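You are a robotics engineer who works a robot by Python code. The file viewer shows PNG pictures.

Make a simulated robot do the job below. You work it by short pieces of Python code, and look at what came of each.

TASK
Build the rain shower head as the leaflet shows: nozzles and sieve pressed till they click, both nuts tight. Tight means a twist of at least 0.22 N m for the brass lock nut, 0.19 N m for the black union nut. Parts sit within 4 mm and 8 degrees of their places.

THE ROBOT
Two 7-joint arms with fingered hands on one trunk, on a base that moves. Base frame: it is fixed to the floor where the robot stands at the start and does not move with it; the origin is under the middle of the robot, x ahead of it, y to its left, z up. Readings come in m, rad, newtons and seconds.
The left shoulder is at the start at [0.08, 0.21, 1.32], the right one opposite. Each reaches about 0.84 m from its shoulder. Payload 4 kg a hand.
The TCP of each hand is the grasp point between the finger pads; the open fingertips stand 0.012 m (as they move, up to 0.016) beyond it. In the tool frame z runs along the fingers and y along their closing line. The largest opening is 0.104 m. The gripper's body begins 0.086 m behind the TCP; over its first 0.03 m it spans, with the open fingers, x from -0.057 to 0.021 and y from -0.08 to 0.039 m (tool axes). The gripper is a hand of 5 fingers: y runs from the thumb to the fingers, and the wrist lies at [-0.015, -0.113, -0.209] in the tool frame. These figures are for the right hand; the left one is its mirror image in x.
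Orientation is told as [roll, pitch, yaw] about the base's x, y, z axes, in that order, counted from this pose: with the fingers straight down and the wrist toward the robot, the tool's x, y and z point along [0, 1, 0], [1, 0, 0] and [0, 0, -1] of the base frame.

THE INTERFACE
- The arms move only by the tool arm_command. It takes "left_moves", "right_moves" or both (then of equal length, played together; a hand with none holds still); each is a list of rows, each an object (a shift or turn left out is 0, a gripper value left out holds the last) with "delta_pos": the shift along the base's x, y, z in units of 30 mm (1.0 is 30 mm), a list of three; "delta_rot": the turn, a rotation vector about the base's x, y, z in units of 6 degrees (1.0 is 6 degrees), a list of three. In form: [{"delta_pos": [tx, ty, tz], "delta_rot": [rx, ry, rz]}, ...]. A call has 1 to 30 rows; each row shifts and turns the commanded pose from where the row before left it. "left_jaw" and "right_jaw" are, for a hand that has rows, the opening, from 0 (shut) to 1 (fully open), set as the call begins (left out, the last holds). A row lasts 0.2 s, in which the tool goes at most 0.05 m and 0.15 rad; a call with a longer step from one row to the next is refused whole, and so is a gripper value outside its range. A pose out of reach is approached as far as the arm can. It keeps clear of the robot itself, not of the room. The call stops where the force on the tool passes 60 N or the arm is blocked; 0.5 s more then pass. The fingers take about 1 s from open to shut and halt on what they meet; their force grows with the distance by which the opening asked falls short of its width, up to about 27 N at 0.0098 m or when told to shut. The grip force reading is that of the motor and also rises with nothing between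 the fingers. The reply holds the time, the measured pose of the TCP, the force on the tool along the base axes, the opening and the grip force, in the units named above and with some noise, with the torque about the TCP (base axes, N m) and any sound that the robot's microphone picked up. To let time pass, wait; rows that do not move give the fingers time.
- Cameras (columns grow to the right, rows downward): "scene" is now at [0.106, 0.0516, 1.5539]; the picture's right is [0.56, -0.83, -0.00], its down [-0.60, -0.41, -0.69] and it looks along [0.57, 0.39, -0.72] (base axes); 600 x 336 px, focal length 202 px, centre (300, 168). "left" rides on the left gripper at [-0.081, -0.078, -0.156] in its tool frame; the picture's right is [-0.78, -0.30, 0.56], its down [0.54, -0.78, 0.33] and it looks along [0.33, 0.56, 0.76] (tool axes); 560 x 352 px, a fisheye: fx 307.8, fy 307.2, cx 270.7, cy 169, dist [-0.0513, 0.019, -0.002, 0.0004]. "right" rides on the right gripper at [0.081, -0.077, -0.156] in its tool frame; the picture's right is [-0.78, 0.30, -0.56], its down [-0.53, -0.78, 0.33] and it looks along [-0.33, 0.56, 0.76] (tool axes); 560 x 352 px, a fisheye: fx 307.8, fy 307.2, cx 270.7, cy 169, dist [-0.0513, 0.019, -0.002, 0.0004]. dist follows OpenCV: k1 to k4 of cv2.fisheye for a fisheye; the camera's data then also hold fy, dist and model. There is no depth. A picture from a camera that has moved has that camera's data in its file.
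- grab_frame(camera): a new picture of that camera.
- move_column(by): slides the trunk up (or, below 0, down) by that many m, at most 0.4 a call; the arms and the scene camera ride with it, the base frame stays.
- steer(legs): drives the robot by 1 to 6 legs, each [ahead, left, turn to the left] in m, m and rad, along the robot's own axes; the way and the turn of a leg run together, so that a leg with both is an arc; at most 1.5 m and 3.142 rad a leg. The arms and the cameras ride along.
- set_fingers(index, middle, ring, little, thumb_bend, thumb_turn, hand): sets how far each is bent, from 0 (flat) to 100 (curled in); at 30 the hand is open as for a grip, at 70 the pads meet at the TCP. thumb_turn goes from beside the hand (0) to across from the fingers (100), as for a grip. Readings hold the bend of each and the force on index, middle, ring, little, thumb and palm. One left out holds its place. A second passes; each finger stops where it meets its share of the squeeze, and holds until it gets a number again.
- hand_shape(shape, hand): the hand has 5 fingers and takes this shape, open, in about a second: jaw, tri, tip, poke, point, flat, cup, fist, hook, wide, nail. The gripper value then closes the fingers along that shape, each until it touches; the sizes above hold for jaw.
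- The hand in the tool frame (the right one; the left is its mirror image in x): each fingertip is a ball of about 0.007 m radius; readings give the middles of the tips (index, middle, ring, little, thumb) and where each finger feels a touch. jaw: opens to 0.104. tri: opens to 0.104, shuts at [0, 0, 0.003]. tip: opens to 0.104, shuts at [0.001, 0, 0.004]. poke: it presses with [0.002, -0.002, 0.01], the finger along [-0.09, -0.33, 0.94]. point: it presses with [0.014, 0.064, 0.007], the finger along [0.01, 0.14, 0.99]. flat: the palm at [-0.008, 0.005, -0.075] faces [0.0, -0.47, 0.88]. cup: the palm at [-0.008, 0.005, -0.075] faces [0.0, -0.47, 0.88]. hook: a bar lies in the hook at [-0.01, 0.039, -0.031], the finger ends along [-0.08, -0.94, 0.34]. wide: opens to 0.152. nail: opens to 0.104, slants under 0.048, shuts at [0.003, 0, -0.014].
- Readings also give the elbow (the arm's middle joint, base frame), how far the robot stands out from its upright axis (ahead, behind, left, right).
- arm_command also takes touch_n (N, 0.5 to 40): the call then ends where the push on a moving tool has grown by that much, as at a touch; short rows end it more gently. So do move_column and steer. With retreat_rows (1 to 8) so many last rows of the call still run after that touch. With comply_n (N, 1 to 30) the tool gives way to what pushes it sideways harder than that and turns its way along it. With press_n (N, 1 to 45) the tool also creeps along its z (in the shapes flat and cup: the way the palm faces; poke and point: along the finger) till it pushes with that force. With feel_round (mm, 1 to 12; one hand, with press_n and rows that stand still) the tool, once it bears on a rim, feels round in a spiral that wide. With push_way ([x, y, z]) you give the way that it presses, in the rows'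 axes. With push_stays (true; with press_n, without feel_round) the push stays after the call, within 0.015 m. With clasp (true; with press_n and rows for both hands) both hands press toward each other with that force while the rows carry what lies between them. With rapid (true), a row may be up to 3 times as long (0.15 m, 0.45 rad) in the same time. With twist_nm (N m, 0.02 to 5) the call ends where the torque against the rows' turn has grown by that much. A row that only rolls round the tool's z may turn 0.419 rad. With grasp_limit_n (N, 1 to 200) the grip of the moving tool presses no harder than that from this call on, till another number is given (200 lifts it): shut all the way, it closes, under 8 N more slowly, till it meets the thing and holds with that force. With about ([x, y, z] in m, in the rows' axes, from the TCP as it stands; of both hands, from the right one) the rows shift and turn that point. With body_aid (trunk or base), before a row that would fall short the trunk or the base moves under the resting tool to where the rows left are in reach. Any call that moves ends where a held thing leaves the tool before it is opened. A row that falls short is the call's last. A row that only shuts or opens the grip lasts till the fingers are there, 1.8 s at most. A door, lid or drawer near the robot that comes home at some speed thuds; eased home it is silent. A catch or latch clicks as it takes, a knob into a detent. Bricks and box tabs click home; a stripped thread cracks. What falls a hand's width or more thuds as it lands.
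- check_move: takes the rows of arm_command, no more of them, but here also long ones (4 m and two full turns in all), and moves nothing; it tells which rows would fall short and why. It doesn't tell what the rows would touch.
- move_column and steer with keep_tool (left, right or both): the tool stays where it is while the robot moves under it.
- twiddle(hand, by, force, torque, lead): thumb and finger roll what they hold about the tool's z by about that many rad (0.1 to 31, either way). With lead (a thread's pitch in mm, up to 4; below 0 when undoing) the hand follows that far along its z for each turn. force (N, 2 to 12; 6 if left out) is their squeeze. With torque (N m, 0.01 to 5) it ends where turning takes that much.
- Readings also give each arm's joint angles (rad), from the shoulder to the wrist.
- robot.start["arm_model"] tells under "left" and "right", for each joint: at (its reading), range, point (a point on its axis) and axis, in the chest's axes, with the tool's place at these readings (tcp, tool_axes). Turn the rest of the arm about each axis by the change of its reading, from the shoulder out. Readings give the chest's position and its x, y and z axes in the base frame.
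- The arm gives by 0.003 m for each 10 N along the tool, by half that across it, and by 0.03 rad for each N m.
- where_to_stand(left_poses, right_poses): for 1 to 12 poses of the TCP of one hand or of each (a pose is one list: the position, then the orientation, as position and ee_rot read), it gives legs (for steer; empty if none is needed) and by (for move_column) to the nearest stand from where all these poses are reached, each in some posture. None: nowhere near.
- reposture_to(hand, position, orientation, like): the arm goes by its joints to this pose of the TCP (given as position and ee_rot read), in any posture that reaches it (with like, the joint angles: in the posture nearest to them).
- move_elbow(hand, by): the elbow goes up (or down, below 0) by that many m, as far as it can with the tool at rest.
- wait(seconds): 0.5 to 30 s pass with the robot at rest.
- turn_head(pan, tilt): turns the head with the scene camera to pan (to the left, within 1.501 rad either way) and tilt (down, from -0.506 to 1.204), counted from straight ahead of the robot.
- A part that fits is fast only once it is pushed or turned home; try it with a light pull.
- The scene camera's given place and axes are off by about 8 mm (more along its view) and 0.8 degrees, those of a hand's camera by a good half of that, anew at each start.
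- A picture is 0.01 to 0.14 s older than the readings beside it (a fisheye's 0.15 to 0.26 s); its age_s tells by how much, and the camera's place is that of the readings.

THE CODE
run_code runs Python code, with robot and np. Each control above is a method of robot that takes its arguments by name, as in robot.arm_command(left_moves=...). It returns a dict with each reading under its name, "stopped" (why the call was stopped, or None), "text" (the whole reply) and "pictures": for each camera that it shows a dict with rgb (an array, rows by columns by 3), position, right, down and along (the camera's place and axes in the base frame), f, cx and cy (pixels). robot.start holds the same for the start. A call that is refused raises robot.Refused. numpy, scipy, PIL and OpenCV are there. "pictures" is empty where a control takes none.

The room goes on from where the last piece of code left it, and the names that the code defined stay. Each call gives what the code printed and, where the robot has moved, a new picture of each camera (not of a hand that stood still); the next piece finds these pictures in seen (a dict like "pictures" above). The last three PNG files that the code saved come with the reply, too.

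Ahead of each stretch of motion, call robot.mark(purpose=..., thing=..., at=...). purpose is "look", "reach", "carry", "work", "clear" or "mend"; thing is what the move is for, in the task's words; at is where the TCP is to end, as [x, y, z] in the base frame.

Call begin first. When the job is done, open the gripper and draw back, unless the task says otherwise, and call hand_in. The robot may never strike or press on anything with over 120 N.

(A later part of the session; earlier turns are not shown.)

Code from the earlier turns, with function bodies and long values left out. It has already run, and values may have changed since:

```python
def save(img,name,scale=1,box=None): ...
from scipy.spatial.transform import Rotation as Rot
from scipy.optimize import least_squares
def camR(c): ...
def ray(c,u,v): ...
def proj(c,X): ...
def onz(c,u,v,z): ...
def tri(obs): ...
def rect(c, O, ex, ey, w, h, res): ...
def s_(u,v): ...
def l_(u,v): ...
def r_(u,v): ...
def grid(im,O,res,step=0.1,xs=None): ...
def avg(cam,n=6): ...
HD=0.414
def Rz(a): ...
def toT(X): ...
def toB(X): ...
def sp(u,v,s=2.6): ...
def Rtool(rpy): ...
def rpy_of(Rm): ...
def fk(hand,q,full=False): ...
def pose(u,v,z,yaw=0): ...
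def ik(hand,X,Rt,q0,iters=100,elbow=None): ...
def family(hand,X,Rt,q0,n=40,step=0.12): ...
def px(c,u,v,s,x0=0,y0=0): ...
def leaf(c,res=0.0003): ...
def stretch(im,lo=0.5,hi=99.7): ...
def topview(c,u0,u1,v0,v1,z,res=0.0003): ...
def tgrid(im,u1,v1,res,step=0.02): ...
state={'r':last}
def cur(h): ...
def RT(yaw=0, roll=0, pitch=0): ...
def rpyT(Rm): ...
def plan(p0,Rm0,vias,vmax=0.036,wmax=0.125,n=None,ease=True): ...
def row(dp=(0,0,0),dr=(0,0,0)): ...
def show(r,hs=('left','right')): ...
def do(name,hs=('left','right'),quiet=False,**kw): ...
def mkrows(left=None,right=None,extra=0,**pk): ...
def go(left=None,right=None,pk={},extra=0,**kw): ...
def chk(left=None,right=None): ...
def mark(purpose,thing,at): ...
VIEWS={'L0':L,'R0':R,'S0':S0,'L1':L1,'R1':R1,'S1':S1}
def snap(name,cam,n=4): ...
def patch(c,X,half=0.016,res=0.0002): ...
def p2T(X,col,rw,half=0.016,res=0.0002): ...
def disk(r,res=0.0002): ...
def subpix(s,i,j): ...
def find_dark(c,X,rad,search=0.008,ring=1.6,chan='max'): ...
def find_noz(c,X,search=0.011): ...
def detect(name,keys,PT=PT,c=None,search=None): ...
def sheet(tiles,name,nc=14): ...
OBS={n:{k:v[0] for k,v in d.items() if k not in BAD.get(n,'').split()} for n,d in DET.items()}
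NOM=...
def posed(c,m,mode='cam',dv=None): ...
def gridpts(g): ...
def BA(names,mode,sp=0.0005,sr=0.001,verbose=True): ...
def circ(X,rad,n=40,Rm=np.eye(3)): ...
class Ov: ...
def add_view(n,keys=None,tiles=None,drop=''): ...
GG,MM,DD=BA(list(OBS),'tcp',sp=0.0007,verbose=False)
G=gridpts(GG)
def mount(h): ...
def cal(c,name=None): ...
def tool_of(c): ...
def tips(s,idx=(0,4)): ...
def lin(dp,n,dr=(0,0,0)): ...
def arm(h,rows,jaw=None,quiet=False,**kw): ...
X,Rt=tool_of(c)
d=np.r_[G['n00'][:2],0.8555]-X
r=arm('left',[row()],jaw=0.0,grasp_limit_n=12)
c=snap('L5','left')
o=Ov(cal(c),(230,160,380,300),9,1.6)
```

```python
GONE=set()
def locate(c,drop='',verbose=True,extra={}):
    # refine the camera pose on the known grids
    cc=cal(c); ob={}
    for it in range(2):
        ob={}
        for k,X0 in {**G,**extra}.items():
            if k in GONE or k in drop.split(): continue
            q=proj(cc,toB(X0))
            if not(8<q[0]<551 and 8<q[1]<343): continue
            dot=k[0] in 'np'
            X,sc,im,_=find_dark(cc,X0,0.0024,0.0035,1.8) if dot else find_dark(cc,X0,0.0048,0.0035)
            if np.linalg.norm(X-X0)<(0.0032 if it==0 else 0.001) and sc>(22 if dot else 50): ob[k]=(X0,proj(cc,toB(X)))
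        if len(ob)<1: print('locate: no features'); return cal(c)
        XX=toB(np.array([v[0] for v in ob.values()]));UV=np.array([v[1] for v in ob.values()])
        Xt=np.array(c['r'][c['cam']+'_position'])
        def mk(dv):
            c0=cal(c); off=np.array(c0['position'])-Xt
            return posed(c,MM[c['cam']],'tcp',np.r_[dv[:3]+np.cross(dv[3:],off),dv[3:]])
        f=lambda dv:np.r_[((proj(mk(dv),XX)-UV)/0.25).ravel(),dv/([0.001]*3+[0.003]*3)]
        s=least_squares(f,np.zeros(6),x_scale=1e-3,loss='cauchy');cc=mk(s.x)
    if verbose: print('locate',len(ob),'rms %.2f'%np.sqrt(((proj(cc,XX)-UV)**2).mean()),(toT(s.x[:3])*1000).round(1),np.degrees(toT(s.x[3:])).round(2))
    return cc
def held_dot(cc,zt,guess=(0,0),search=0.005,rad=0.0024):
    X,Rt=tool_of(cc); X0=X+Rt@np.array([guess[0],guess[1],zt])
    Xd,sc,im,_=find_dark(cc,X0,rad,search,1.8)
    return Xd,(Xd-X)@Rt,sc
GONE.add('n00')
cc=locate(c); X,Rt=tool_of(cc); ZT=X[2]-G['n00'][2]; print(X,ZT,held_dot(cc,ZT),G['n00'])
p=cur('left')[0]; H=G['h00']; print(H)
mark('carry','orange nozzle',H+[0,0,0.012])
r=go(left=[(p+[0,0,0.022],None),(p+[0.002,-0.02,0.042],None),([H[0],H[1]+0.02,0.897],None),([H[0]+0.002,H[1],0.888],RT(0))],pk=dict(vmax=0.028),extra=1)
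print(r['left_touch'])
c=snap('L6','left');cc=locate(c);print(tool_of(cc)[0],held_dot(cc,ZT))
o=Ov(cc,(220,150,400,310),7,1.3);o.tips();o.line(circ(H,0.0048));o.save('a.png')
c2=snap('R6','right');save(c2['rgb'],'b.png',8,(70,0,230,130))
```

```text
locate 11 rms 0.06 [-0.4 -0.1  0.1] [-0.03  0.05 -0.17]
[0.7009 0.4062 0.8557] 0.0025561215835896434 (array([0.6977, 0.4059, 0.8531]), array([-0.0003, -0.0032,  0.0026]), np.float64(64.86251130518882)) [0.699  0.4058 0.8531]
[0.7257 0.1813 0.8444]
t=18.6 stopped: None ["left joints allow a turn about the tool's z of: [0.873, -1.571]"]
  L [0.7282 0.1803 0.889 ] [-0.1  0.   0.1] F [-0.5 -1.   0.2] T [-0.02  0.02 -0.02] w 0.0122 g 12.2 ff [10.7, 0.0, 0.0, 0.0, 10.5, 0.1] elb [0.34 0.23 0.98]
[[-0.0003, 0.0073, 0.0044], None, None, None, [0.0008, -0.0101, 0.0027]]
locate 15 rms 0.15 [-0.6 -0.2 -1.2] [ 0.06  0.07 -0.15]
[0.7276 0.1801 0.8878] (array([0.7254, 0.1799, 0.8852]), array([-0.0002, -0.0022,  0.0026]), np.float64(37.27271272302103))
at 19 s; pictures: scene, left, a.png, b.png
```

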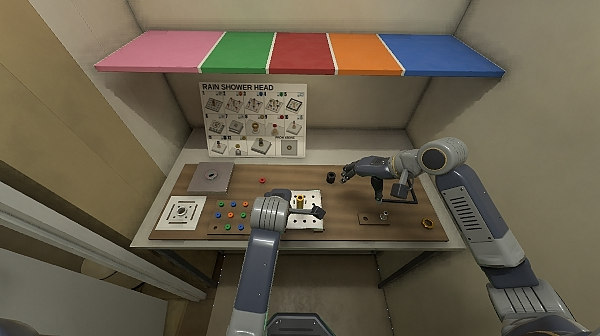

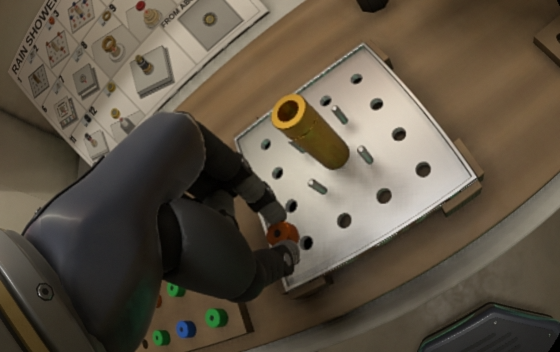

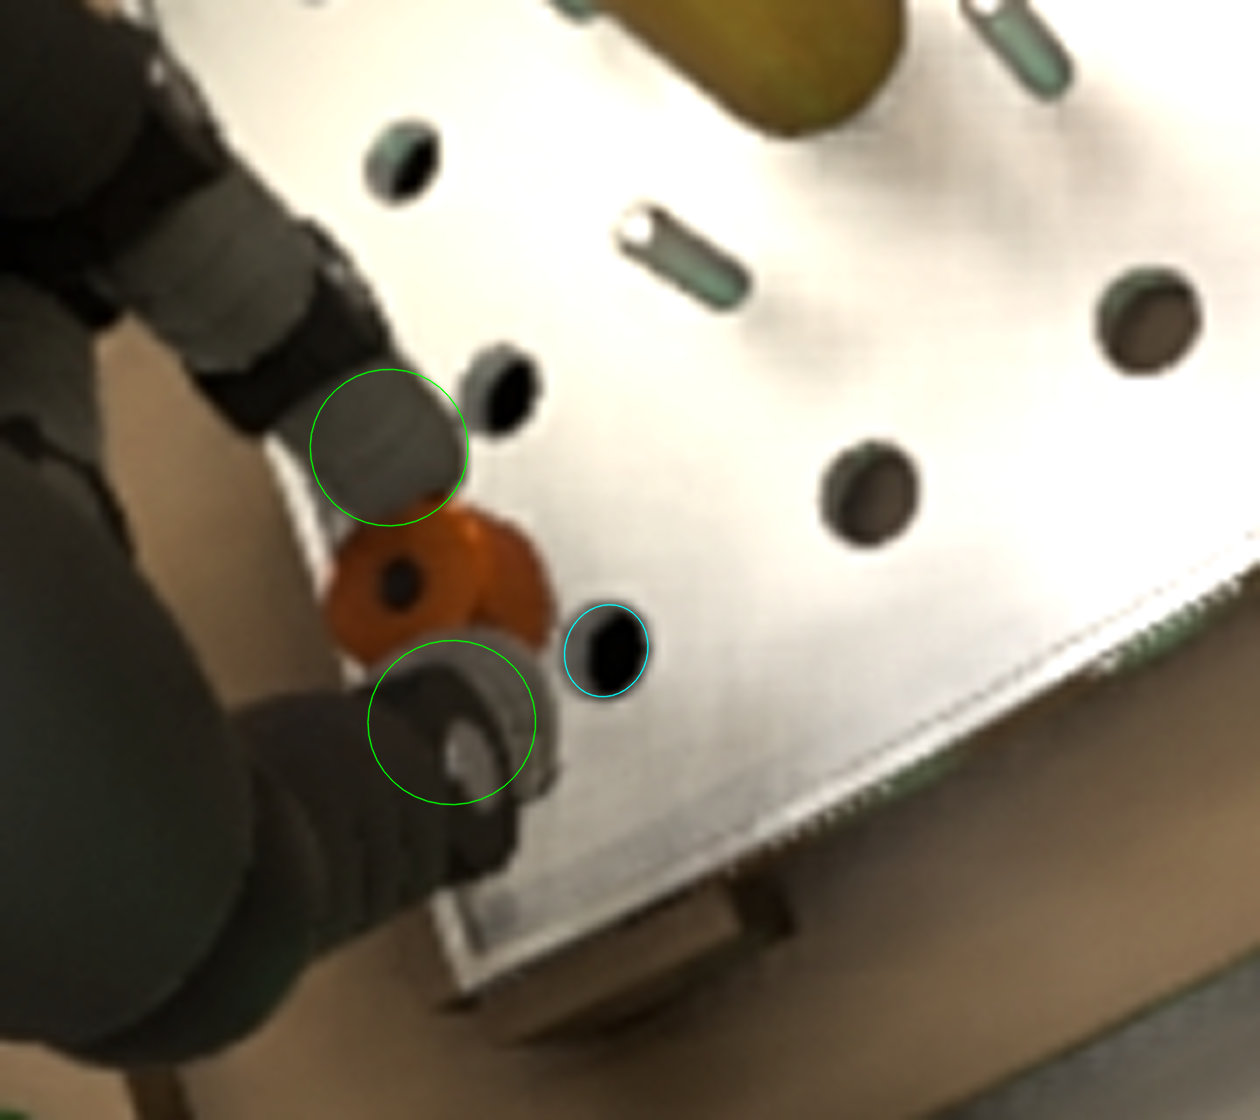

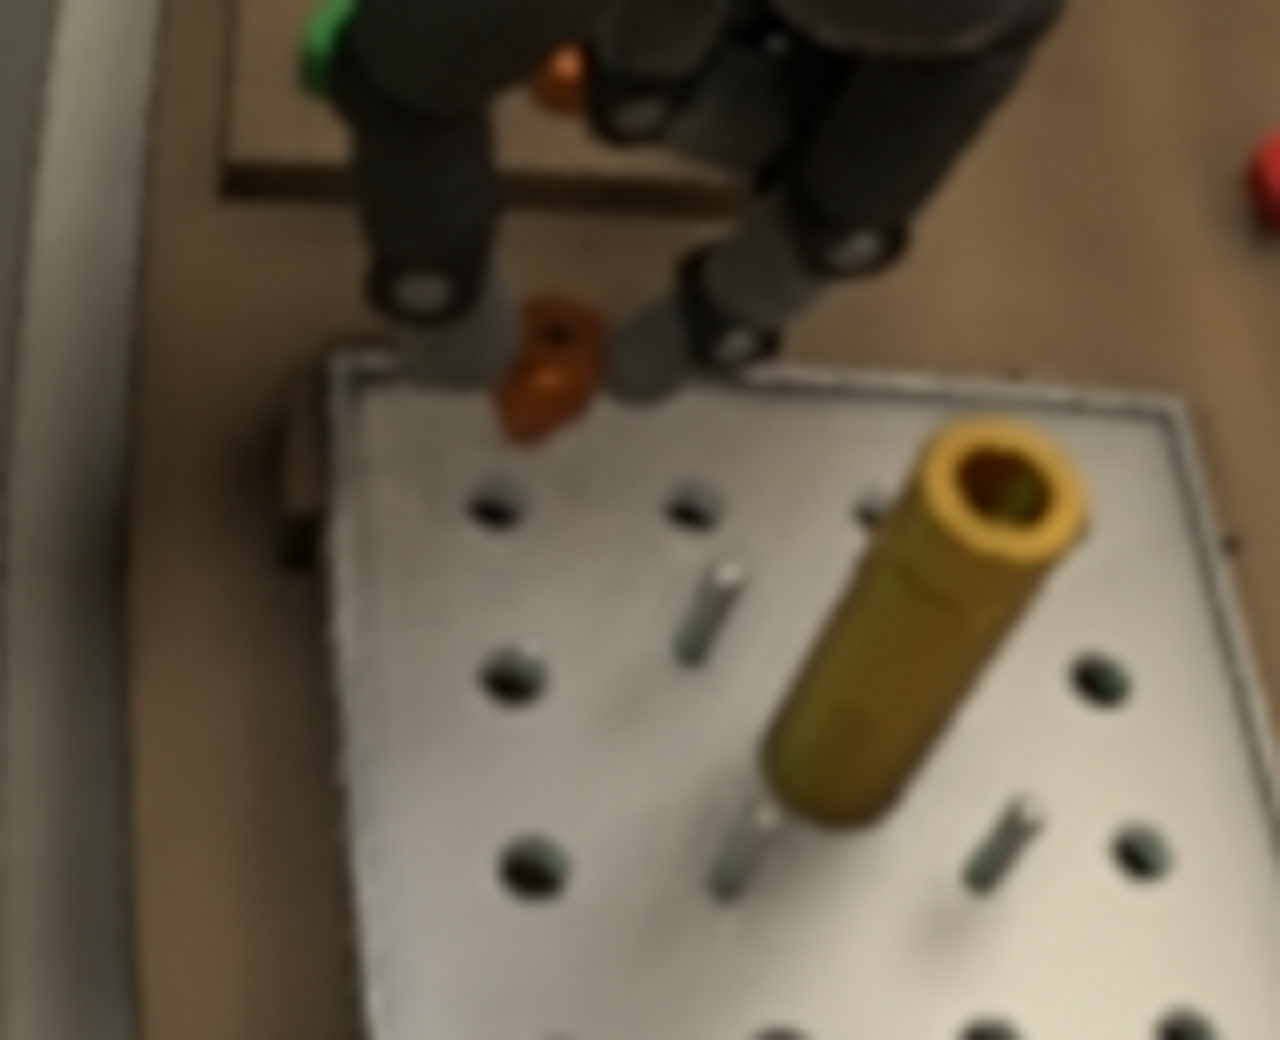

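```python
def add_view(n,drop=''):
    c=locate(VIEWS[n],drop,False); out={}
    for k in G:
        q=proj(c,toB(G[k]))
        if not(8<q[0]<551 and 8<q[1]<343) or k in drop.split() or k in GONE: continue
        X,sc,im,(j,i)=find_dark(c,G[k],0.0024,0.003,1.8) if k[0]=='n' else find_dark(c,G[k],0.0048,0.003)
        if np.linalg.norm(X-G[k])<0.001 and sc>(25 if k[0]=='n' else 55): out[k]=proj(c,toB(X))
    OBS[n]=out; return list(out)
print(add_view('L5'),add_view('L6'))
GG,MM,DD=BA(list(OBS),'tcp',sp=0.0007); G=gridpts(GG); H=G['h00']
cl=locate(VIEWS['L6']); cr=locate(VIEWS['R6'],'h20 h30')
Xd,loc,sc=held_dot(cl,ZT); print(Xd,loc,H)
q=proj(cl,toB(Xd)); X,e=tri([(cl,*q),px(cr,560,333,8,70,0)]);print(toT(X),e)
def noz(o,X,L=0.007):
    o.line(circ(X,0.0085));o.line(circ(X-[0,0,0.010],0.0085),(255,0,255));o.line(circ(X-[0,0,0.010+L],0.004),(0,255,0))
o=Ov(cr,(115,25,165,75),20,1.6);noz(o,Xd);o.line(circ(H,0.0048));o.save('a.png')
o=Ov(cl,(255,205,325,265),16,2);noz(o,Xd);o.line(circ(H,0.0048));o.save('b.png')
```

```text
['n01', 'n02', 'n03', 'n11', 'n12', 'n13', 'n20', 'n21', 'n22', 'n23', 'h00'] ['n01', 'n02', 'n03', 'n12', 'h00', 'h01', 'h02', 'h03', 'h10', 'h13', 'h20', 'h23', 'h30', 'h32', 'h33']
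tcp cost 26.43739884365164 grid [0.7742 0.1339 0.8446 0.0134 0.032  0.7415 0.3433 0.8534 0.0125 0.042 ]
{'left': array([-0.0004, -0.0008,  0.0079, -0.0007,  0.0004,  0.0011]), 'right': array([ 0.0004, -0.0004, -0.0021, -0.001 , -0.0038,  0.0009])}
L0 rms 0.11 [ 0.9 -0.1 -0.  -0.3 -1.   0.2]
L1 rms 0.08 [-0.2  0.6 -0.2  0.4  0.3 -0.2]
L2 rms 0.07 [ 0.4 -0.   0.1 -0.2 -0.3  0.7]
L3 rms 0.09 [ 0.5  0.3  0.   0.2 -0.1  0.8]
R0 rms 0.07 [-0.2 -0.1 -0.3 -0.2  0.3  0.1]
R1 rms 0.07 [-0.2  0.9  0.5  0.4  0.1 -0. ]
R2 rms 0.07 [ 0.3 -0.4 -0.7 -0.3 -0.2 -0. ]
R3 rms 0.09 [ 0.4 -0.6 -0.  -0.3 -0.2  0. ]
L4 rms 0.07 [-0.7 -0.4  0.6 -0.6  0.1  0.5]
R4 rms 0.11 [-0.3  0.6  0.5  0.5  0.3 -0.1]
L5 rms 0.09 [-0.3 -0.2  0.2  0.   0.2 -1.4]
L6 rms 0.15 [-0.3 -0.2 -1.   0.1  0.8 -1.7]
locate 15 rms 0.15 [-0.2 -0.2 -1.1] [ 0.05  0.06 -0.1 ]
locate 8 rms 0.08 [ 0.3 -0.1  0.2] [-0.    0.02 -0.03]
[0.7253 0.1799 0.8854] [-0.0003 -0.0026  0.0026] [0.7256 0.1812 0.8446]
[0.7253 0.1798 0.8858] [[-0.3, -0.2], [-0.2, 0.1]]
at 19 s; pictures: a.png, b.png
```

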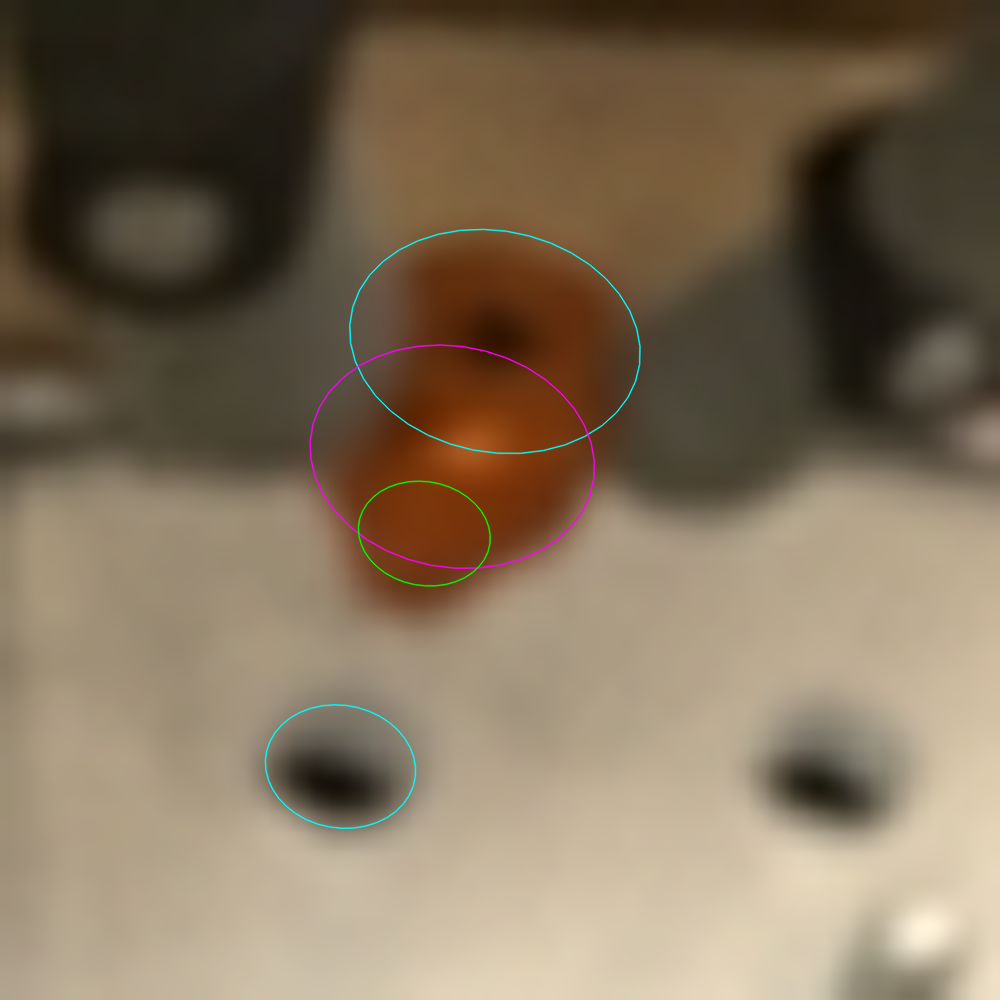

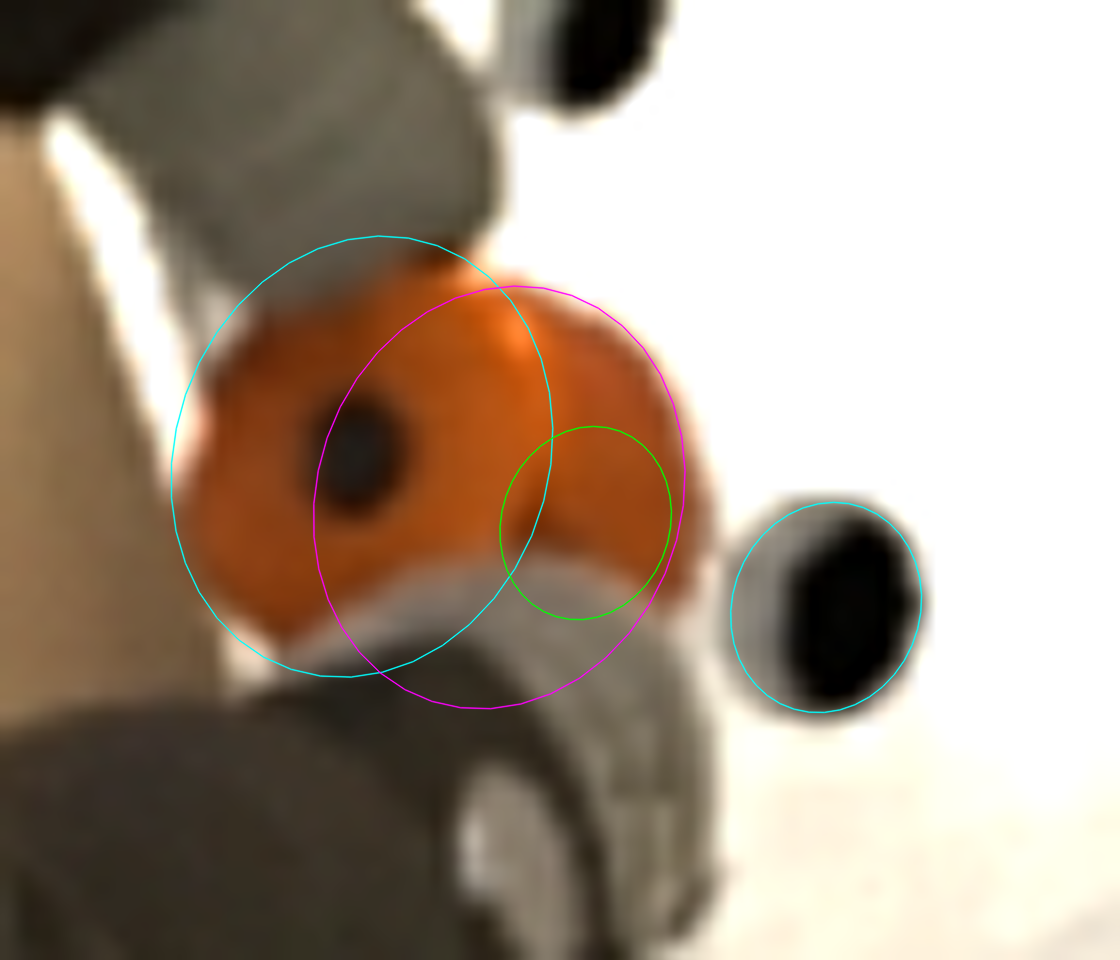

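```python
d=np.r_[H[:2]-Xd[:2],-0.016]
r=arm('left',[row([d[0],d[1],d[2]*.5]),row([0,0,d[2]*.5]),row()])
c=snap('L7','left');cl=locate(c);Xd,loc,sc=held_dot(cl,ZT,(0,-0.002));print(Xd,loc,H-Xd)
d=np.r_[H[:2]-Xd[:2],H[2]+0.010-Xd[2]]
if np.hypot(d[0],d[1])<0.002:
    mark('work','orange nozzle',H+[0,0,0.012])
    r=arm('left',[row([d[0],d[1],-0.002])]+lin([0,0,d[2]+0.002],5),touch_n=5);print(r['left_touch'])
    c=snap('L8','left');cl=locate(c);Xd,loc,sc=held_dot(cl,ZT,(0,-0.002));print(Xd,loc,H-Xd)
    c2=snap('R8','right');cr=locate(c2,'h20 h30 h00')
    o=Ov(cr,(110,35,160,85),20,1.6);noz(o,H+[0,0,0.01]);o.save('a.png')
    o=Ov(cl,(255,205,325,265),16,2);noz(o,H+[0,0,0.01]);o.save('b.png')
```

```text
t=19.3 stopped: None ["left joints allow a turn about the tool's z of: [0.873, -1.571]"]
  L [0.7273 0.1836 0.8722] [ 0.1  0.1 -0.1] F [ 0.6 -1.3  0.4] T [ 0.01 -0.    0.01] w 0.0123 g 12.4 ff [11.4, 0.0, 0.1, 0.0, 11.1, 0.1] elb [0.34 0.24 0.97]
locate 10 rms 0.27 [ 1.  -1.   4.4] [-0.03  0.    0.03]
[0.7261 0.1816 0.874 ] [-0.001  -0.0023  0.0026] [-0.0004 -0.0004 -0.0294]
t=20.9 stopped: stopped in row 5 (left hand): the force on the tool changed by as much as was asked; the commanded pose now lies on the row's line, as far along as the tool got ["left joints allow a turn about the tool's z of: [0.873, -1.571]", "stopped in row 5 (left hand): the force on the tool changed by as much as was asked; the commanded pose now lies on the row's line, as far along as the tool got"]
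  L [0.7275 0.1819 0.865 ] [ 0.1  0.1 -0.1] F [-0.  -1.3 -0.9] T [-0.   -0.01  0.  ] w 0.0122 g 11.9 ff [10.4, 0.1, 0.0, 0.1, 10.7, 0.0] elb [0.33 0.25 0.97]
[[-0.0008, 0.0067, 0.003], None, None, None, [-0.0002, -0.0097, 0.0026]]
locate 12 rms 0.15 [ 1.1  0.6 -2.1] [-0.06  0.    0.06]
[0.7261 0.1819 0.8603] [-0.0007 -0.0025  0.0026] [-0.0005 -0.0006 -0.0157]
locate 8 rms 0.10 [ 0.5 -0.1 -0.1] [-0.01  0.03 -0.06]
at 21 s; pictures: scene, left, a.png, b.png
```

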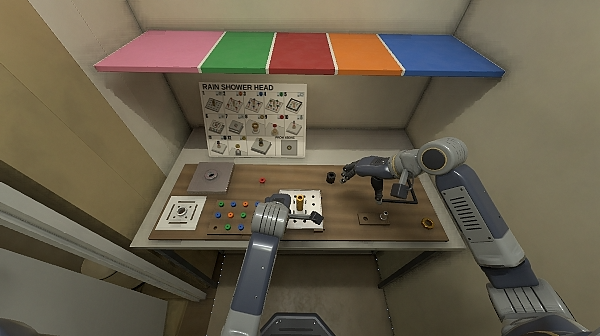

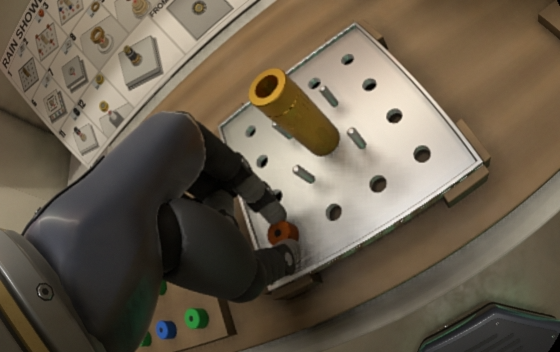

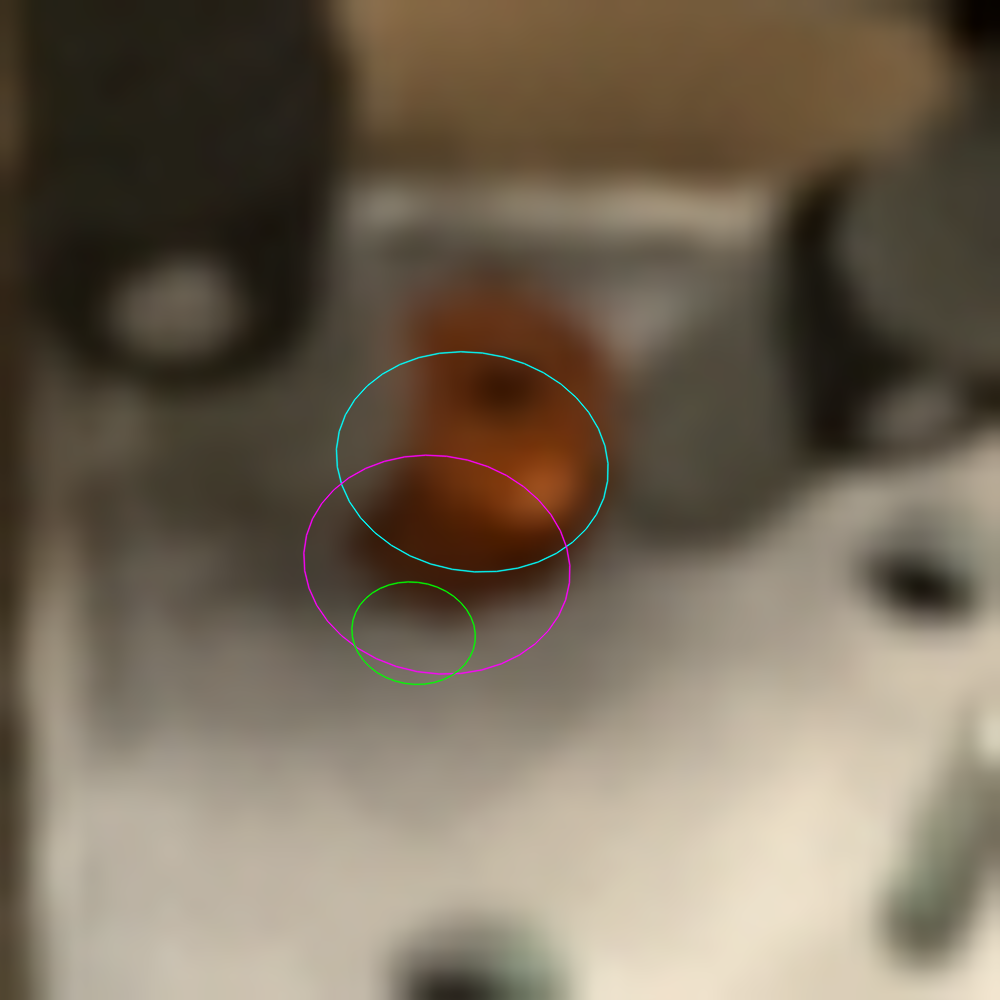

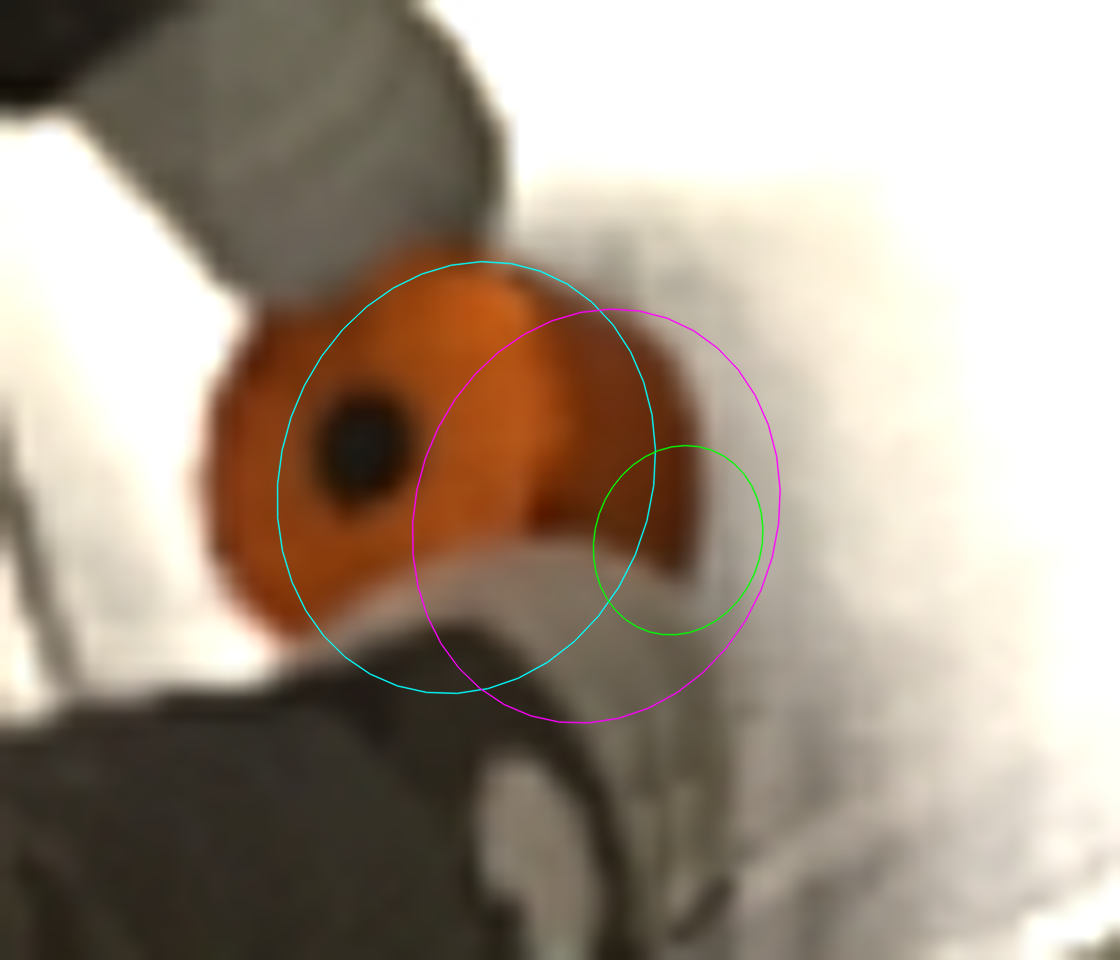

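```python
r=arm('left',[row()]*6,press_n=14);print(r['left_touch'],r.get('left_mean force'))
c=snap('L9','left');cl=locate(c);Xd,loc,sc=held_dot(cl,ZT,(0,-0.002));print(Xd,loc,H-Xd)
c2=snap('R9','right');cr=locate(c2,'h20 h30 h00')
o=Ov(cr,(110,35,160,85),20,1.6);noz(o,H+[0,0,0.01]);o.save('a.png')
o=Ov(cl,(255,205,325,265),16,2);noz(o,H+[0,0,0.01]);o.save('b.png')
```

```text
t=22.2 stopped: None ["left joints allow a turn about the tool's z of: [0.873, -1.571]", 'heard: snap']
  L [0.7276 0.1815 0.8576] [-0.2 -0.5 -0.1] F [-1.5 -1.3 13.8] T [-0.03 -0.03 -0.02] w 0.0121 g 12.0 ff [16.8, 0.0, 0.1, 0.0, 14.1, 0.1] elb [0.33 0.25 0.97]
[[-0.0021, 0.0083, 0.0056], None, None, None, [0.0003, -0.0106, 0.0029]] [-0.72, -0.99, 9.02]
locate 12 rms 0.12 [1.2 1.2 0.3] [0.01 0.01 0.  ]
[0.7265 0.1824 0.8553] [-0.0002 -0.0022  0.0026] [-0.0009 -0.0011 -0.0107]
locate 8 rms 0.10 [ 1.6 -0.8 -0.2] [-0.02  0.    0.01]
at 22 s; pictures: scene, left, a.png, b.png
```

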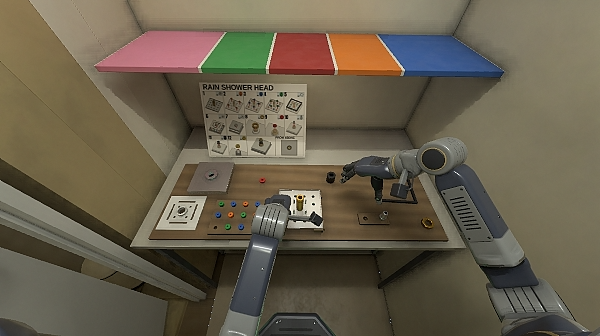

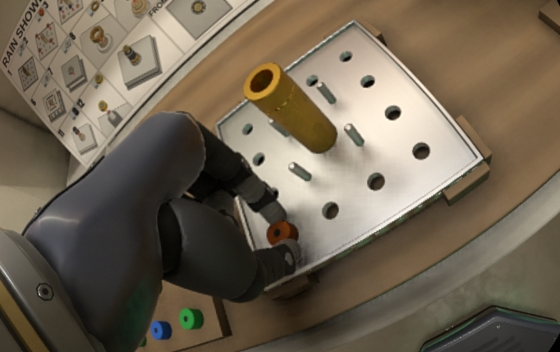

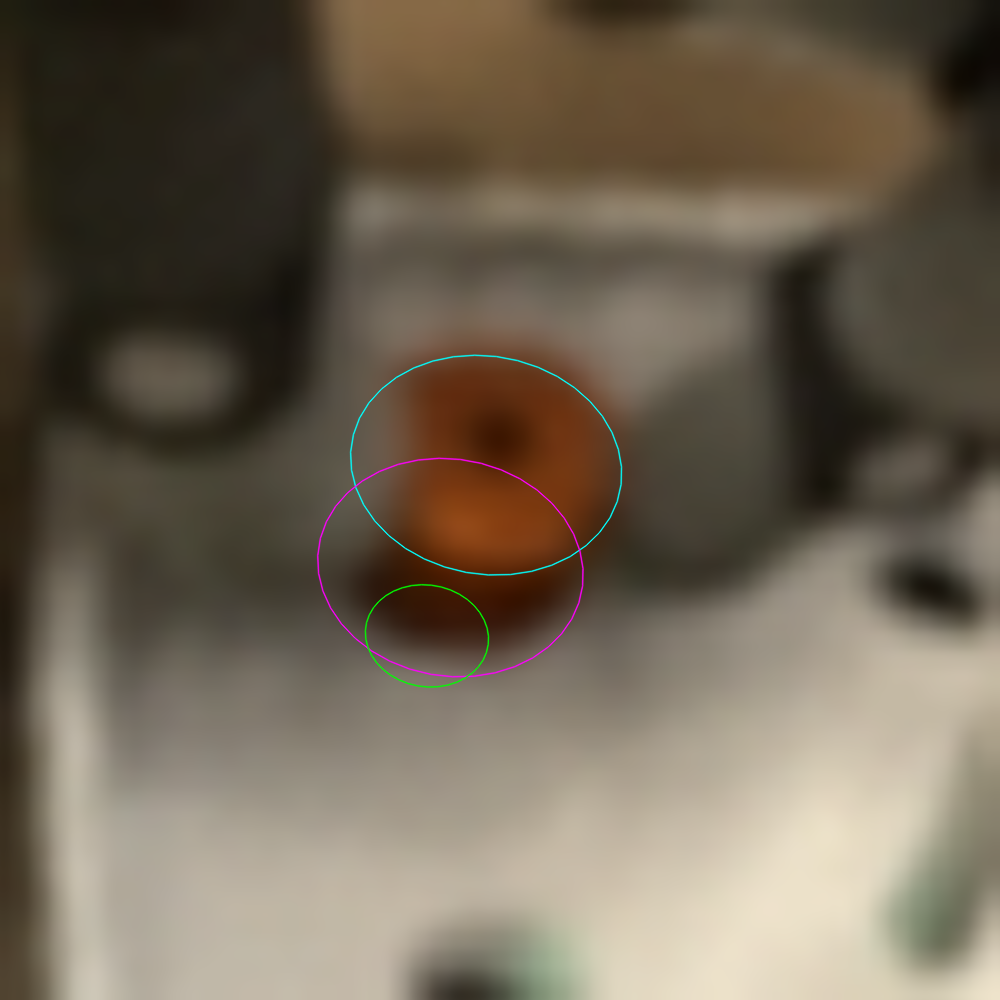

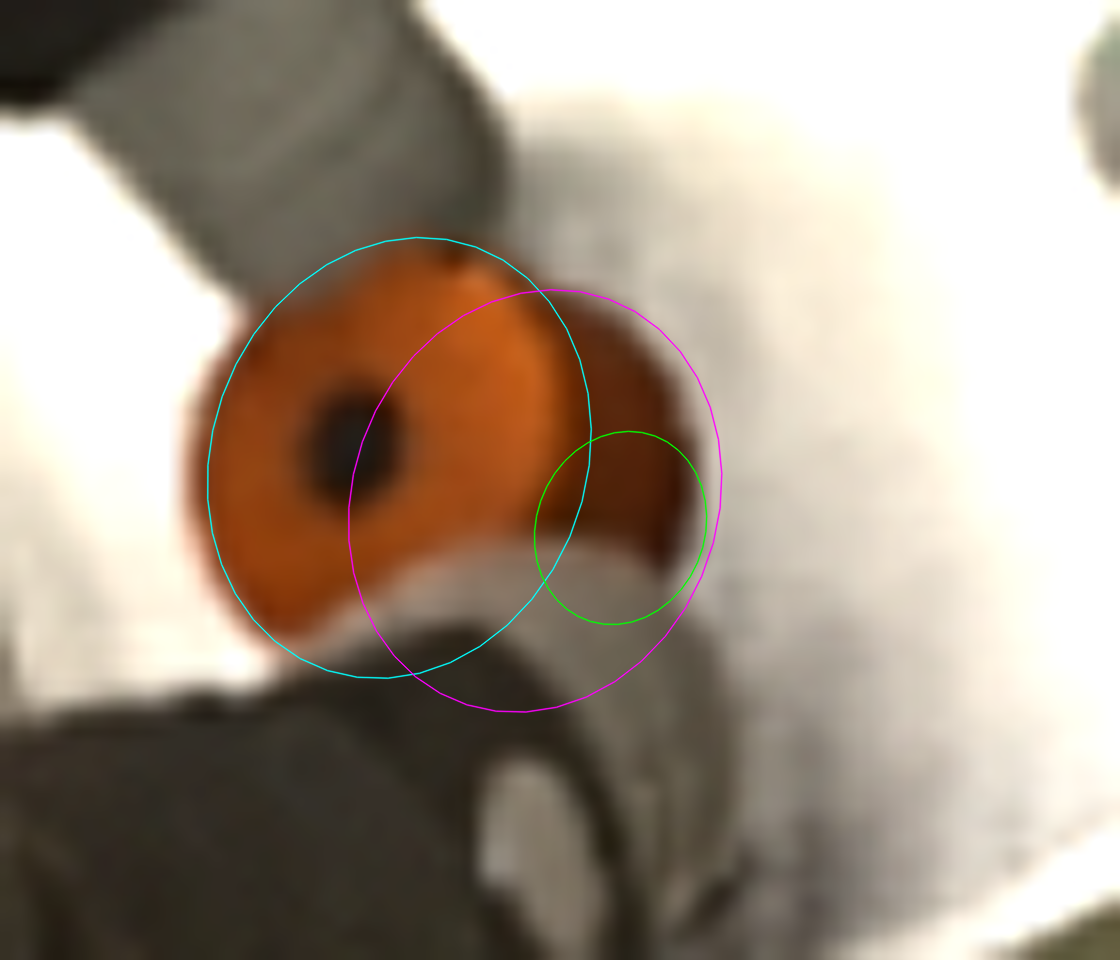

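```python
r=arm('left',[row([0,0,0.001]),row(),row()]);print(r['left_mean force'],r['left_touch'])
c=snap('L10','left');cl=locate(c);Xd,loc,sc=held_dot(cl,ZT,(0,-0.002));print(Xd,loc,H-Xd)
```

```text
t=22.9 stopped: None ["left joints allow a turn about the tool's z of: [0.873, -1.571]"]
  L [0.7276 0.1814 0.8576] [-0.2 -0.5 -0.1] F [-0.9 -1.3 11.3] T [-0.04  0.01 -0.04] w 0.0122 g 11.9 ff [15.6, 0.1, 0.0, 0.0, 13.8, 0.1] elb [0.33 0.25 0.97]
[-0.83, -1.24, 11.34] [[-0.0021, 0.008, 0.0056], None, None, None, [-0.0014, -0.0105, 0.0023]]
locate 12 rms 0.11 [1.1 1.1 0.2] [ 0.06  0.04 -0.  ]
[0.7264 0.1822 0.8553] [-0.0003 -0.0024  0.0026] [-0.0007 -0.001  -0.0106]
at 23 s; pictures: scene
```

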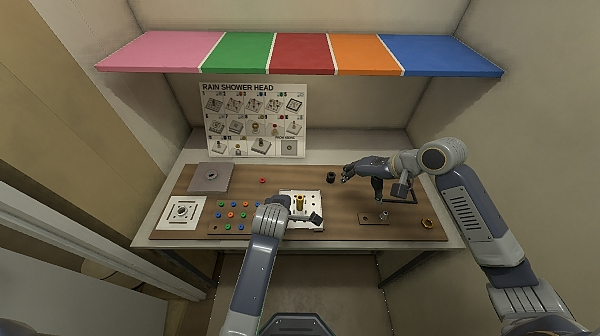

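```python
r=arm('left',[row([0,0,0.003]),row([0,0,0.0025]),row(),row(),row()]);print(r['left_mean force'],r['left_touch'])
c=snap('L11','left');cl=locate(c);Xd,loc,sc=held_dot(cl,ZT,(0,-0.002));print(Xd,loc,H-Xd)
c2=snap('R11','right');cr=locate(c2,'h20 h30 h00')
o=Ov(cr,(110,35,160,85),20,1.6);noz(o,H+[0,0,0.012]);o.save('a.png')
o=Ov(cl,(255,205,325,265),16,2);noz(o,H+[0,0,0.012]);o.save('b.png')
```

```text
t=24.0 stopped: None ["left joints allow a turn about the tool's z of: [0.873, -1.571]"]
  L [0.7274 0.1816 0.8581] [0.1 0.1 0. ] F [-0.9 -2.6  2.4] T [-0.02 -0.01  0.01] w 0.0122 g 12.4 ff [11.9, 0.0, 0.0, 0.0, 12.1, 0.0] elb [0.33 0.25 0.97]
[0.26, -1.99, 1.43] [[-0.001, 0.007, 0.0045], None, None, None, [0.0003, -0.01, 0.0033]]
locate 12 rms 0.15 [1.1 0.8 0.3] [-0.02 -0.01  0.02]
[0.7262 0.1819 0.8558] [-0.0006 -0.0023  0.0026] [-0.0005 -0.0006 -0.0112]
locate 8 rms 0.11 [ 0.2 -0.8  0.5] [-0.01 -0.02  0.02]
at 24 s; pictures: scene, a.png, b.png
```

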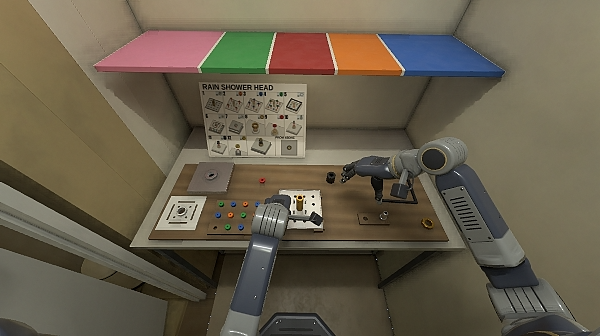

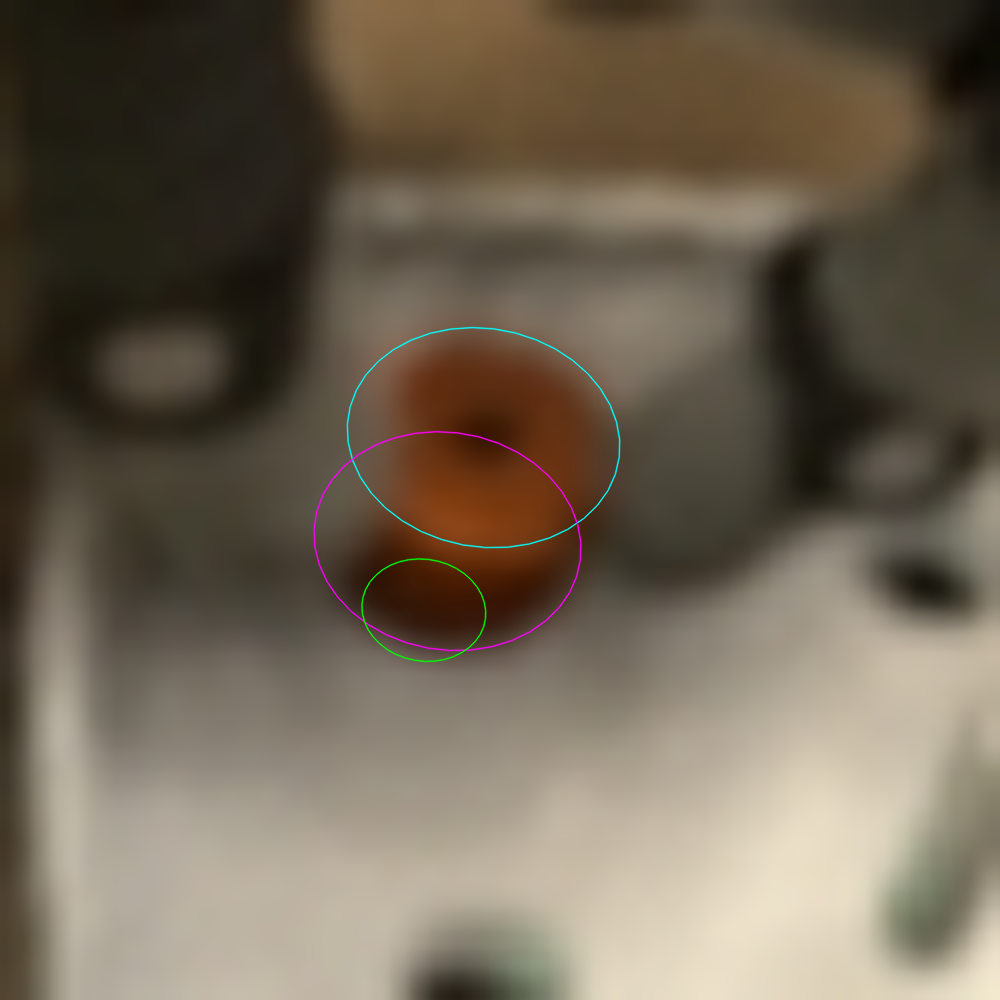

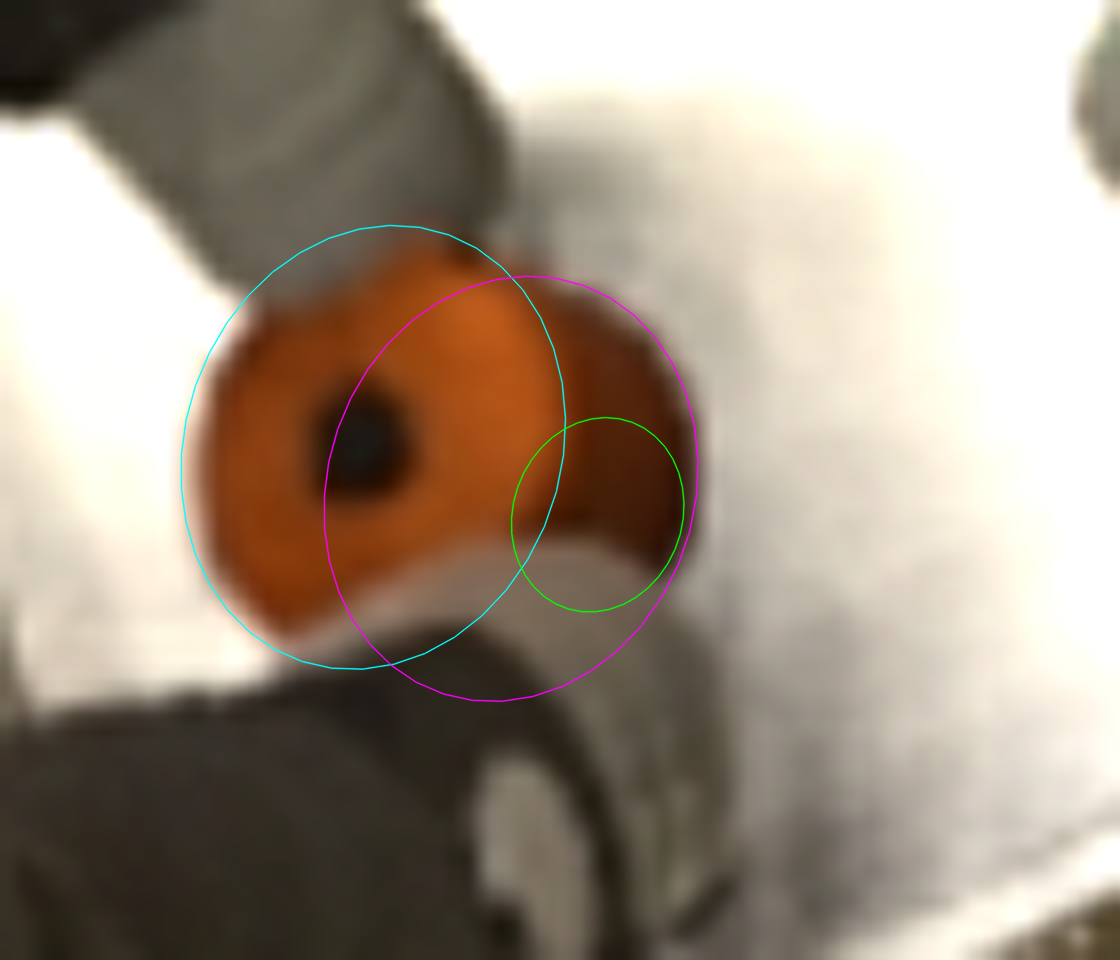

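```python
r=arm('left',[row([0,0,0.0025]),row(),row(),row()]);print(r['left_mean force'],r['left_touch'])
c=snap('L12','left');cl=locate(c);Xd,loc,sc=held_dot(cl,ZT,(0,-0.002));print(Xd,loc,H-Xd)
```

```text
t=24.9 stopped: None ["left joints allow a turn about the tool's z of: [0.873, -1.571]"]
  L [0.728  0.1824 0.8584] [0.1 0.2 0. ] F [ 1.3 -1.9 -2.4] T [-0.04 -0.02  0.01] w 0.0119 g 11.3 ff [11.5, 0.0, 0.0, 0.0, 11.1, 0.0] elb [0.33 0.25 0.97]
[1.49, -2.21, -1.48] [[-0.001, 0.0067, 0.0043], None, None, None, [-0.0006, -0.0098, 0.0031]]
locate 12 rms 0.16 [0.5 0.5 0.5] [-0.    0.02  0.04]
[0.726  0.182  0.8564] [-0.0008 -0.0024  0.0026] [-0.0004 -0.0008 -0.0118]
at 25 s; pictures: scene
```

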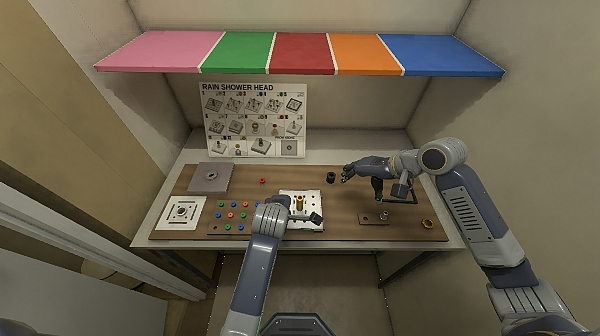

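```python
JAW=0.25; SEAT=0.0122; PLACED={}
COL={'n00':'orange','n11':'orange','n13':'orange','n22':'orange','n10':'blue','n02':'blue','n21':'blue','n23':'blue','n01':'green','n03':'green','n12':'green','n20':'green'}
cnt=[100]
def look(h,drop='',verbose=True):
    cnt[0]+=1; c=snap('%s%d'%(h[0].upper(),cnt[0]),h,3); return locate(c,drop,verbose,extra=PLACED)
def reach_noz(h,k,yaw,from_hole=True,via=None):
    N=G[k]; p,Rm=cur(h); mark('reach',COL[k]+' nozzle',N+[0,0,0.0025])
    e=np.array([N[0],N[1],0.8675]); dirn=(e-p)*[1,1,0]; dirn/=np.linalg.norm(dirn)
    vi=[]
    if from_hole: vi+=[(p+[0,0,0.014],None)]
    vi+=via if via is not None else [(np.r_[(p+dirn*0.03)[:2],0.889],None)]
    vi+=[(np.r_[(e-dirn*0.022)[:2],0.886],RT(yaw)),(e,RT(yaw))]
    rows=([row()] if from_hole else [])+plan(p,Rm,vi,vmax=0.034)+[row(),row()]
    r=arm(h,rows,jaw=JAW)
    cc=look(h); X,Rt=tool_of(cc); print('tool',X,'to nozzle',N-X); return cc
def grip_noz(h,k,cc):
    X,Rt=tool_of(cc); N=G[k]; d=N+[0,0,0.0022]-X
    assert np.hypot(d[0],d[1])<0.005
    r=arm(h,[row([d[0],d[1],d[2]*.3])]+lin([0,0,d[2]*.7],2),touch_n=4,quiet=True)
    assert r['stopped'] is None, r['stopped']
    r=arm(h,[row()],jaw=0.0,grasp_limit_n=12); print(r[h+'_touch']); GONE.add(k)
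    cc=look(h); X,Rt=tool_of(cc); zt=X[2]-N[2]; Xd,loc,sc=held_dot(cc,zt); print('in hand',loc,sc)
    assert 0.0105<r[h+'_grip_width']<0.0155
    return loc
def carry_noz(h,k,hk,yaw,loc,via=None):
    p,Rm=cur(h); Hh=G[hk]; mark('carry',COL[k]+' nozzle',Hh+[0,0,SEAT+loc[2]])
    e=Hh+[0,0,SEAT+0.0155]-RT(yaw)@(loc*[1,0.7,1]); dirn=(e-p)*[1,1,0]; dirn/=np.linalg.norm(dirn)
    vi=[(p+[0,0,0.018],None),(np.r_[(p+dirn*0.025)[:2],0.893],None)]
    vi+=via if via is not None else [(np.r_[(e-dirn*0.025)[:2],0.894],RT(yaw))]
    vi+=[(e,RT(yaw))]
    r=arm(h,plan(p,Rm,vi,vmax=0.03)+[row(),row()]); print(r[h+'_touch'])
    cc=look(h,hk); Xd,l2,sc=held_dot(cc,loc[2],loc[:2],0.004); print('in hand',l2,sc,'to hole',Hh-Xd)
    return cc,Xd,l2
def insert_noz(h,k,hk,Xd,loc):
    Hh=G[hk]; d=Hh+[0,0,SEAT+0.005]-Xd
    assert np.hypot(d[0],d[1])<0.004
    mark('work',COL[k]+' nozzle',Hh+[0,0,SEAT+loc[2]])
    r=arm(h,[row([d[0],d[1],-0.001])]+lin([0,0,d[2]+0.001],3),touch_n=5)
    if r['stopped']: return False
    r=arm(h,[row()]*5,press_n=14)
    if 'snap' not in r['text']: print('NO SNAP'); return False
    return pull_noz(h,hk)
def pull_noz(h,hk):
    r=state['r']; z0=r[h+'_position'][2]; up=(max(r[h+'_wrist_force'][2],0)+2.5)/1.8*0.001
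    r=arm(h,lin([0,0,up],2)+[row()]*2); print('pull',up,r[h+'_mean force'],'rose',r[h+'_position'][2]-z0)
    PLACED['p'+hk[1:]]=G[hk]+[0,0,SEAT]; GONE.add(hk); return True
def view(cc,name='a.png',pts=(),box=(200,110,420,320),sc=5,gain=1.4):
    if cc['cam']=='right': box=(560-box[2]-18,box[1],560-box[0]-18,box[3])
    o=Ov(cc,box,sc,gain)
    for X in pts: o.line(circ(X,0.0085))
    o.save(name)
PLACED['p00']=G['h00']+[0,0,SEAT]; GONE.add('h00')
cc=reach_noz('left','n11',0); view(cc,pts=[G['n11']])
c2=snap('R13','right');cr=locate(c2,'h20 h30')
o=Ov(cr,(110,35,160,85),20,1.2);noz(o,H+[0,0,SEAT]);o.save('b.png')
```

```text
t=28.5 stopped: None ['left hand out of reach, approached as far as the arm can: row 8 (row 8: joint 1 at its end (1 is at the shoulder); short by 0.006 m and 0.0 rad)', "left joints allow a turn about the tool's z of: [0.0, -1.222]"]
  L [0.7392 0.3443 0.8836] [0.1 0.1 0. ] F [ 1.  -0.2  0. ] T [0.04 0.   0.01] w 0.0261 g 0.1 ff [0.0, 0.0, 0.0, 0.0, 0.0, 0.0] elb [0.38 0.24 0.97]
locate 14 rms 0.25 [1.1 2.7 0.4] [-0.02  0.16 -0.06]
tool [0.7403 0.347  0.884 ] to nozzle [ 0.001   0.0173 -0.0306]
locate 9 rms 0.11 [ 0.3 -0.9  0.5] [-0.02 -0.01  0.08]
at 29 s; pictures: scene, left, a.png, b.png
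```

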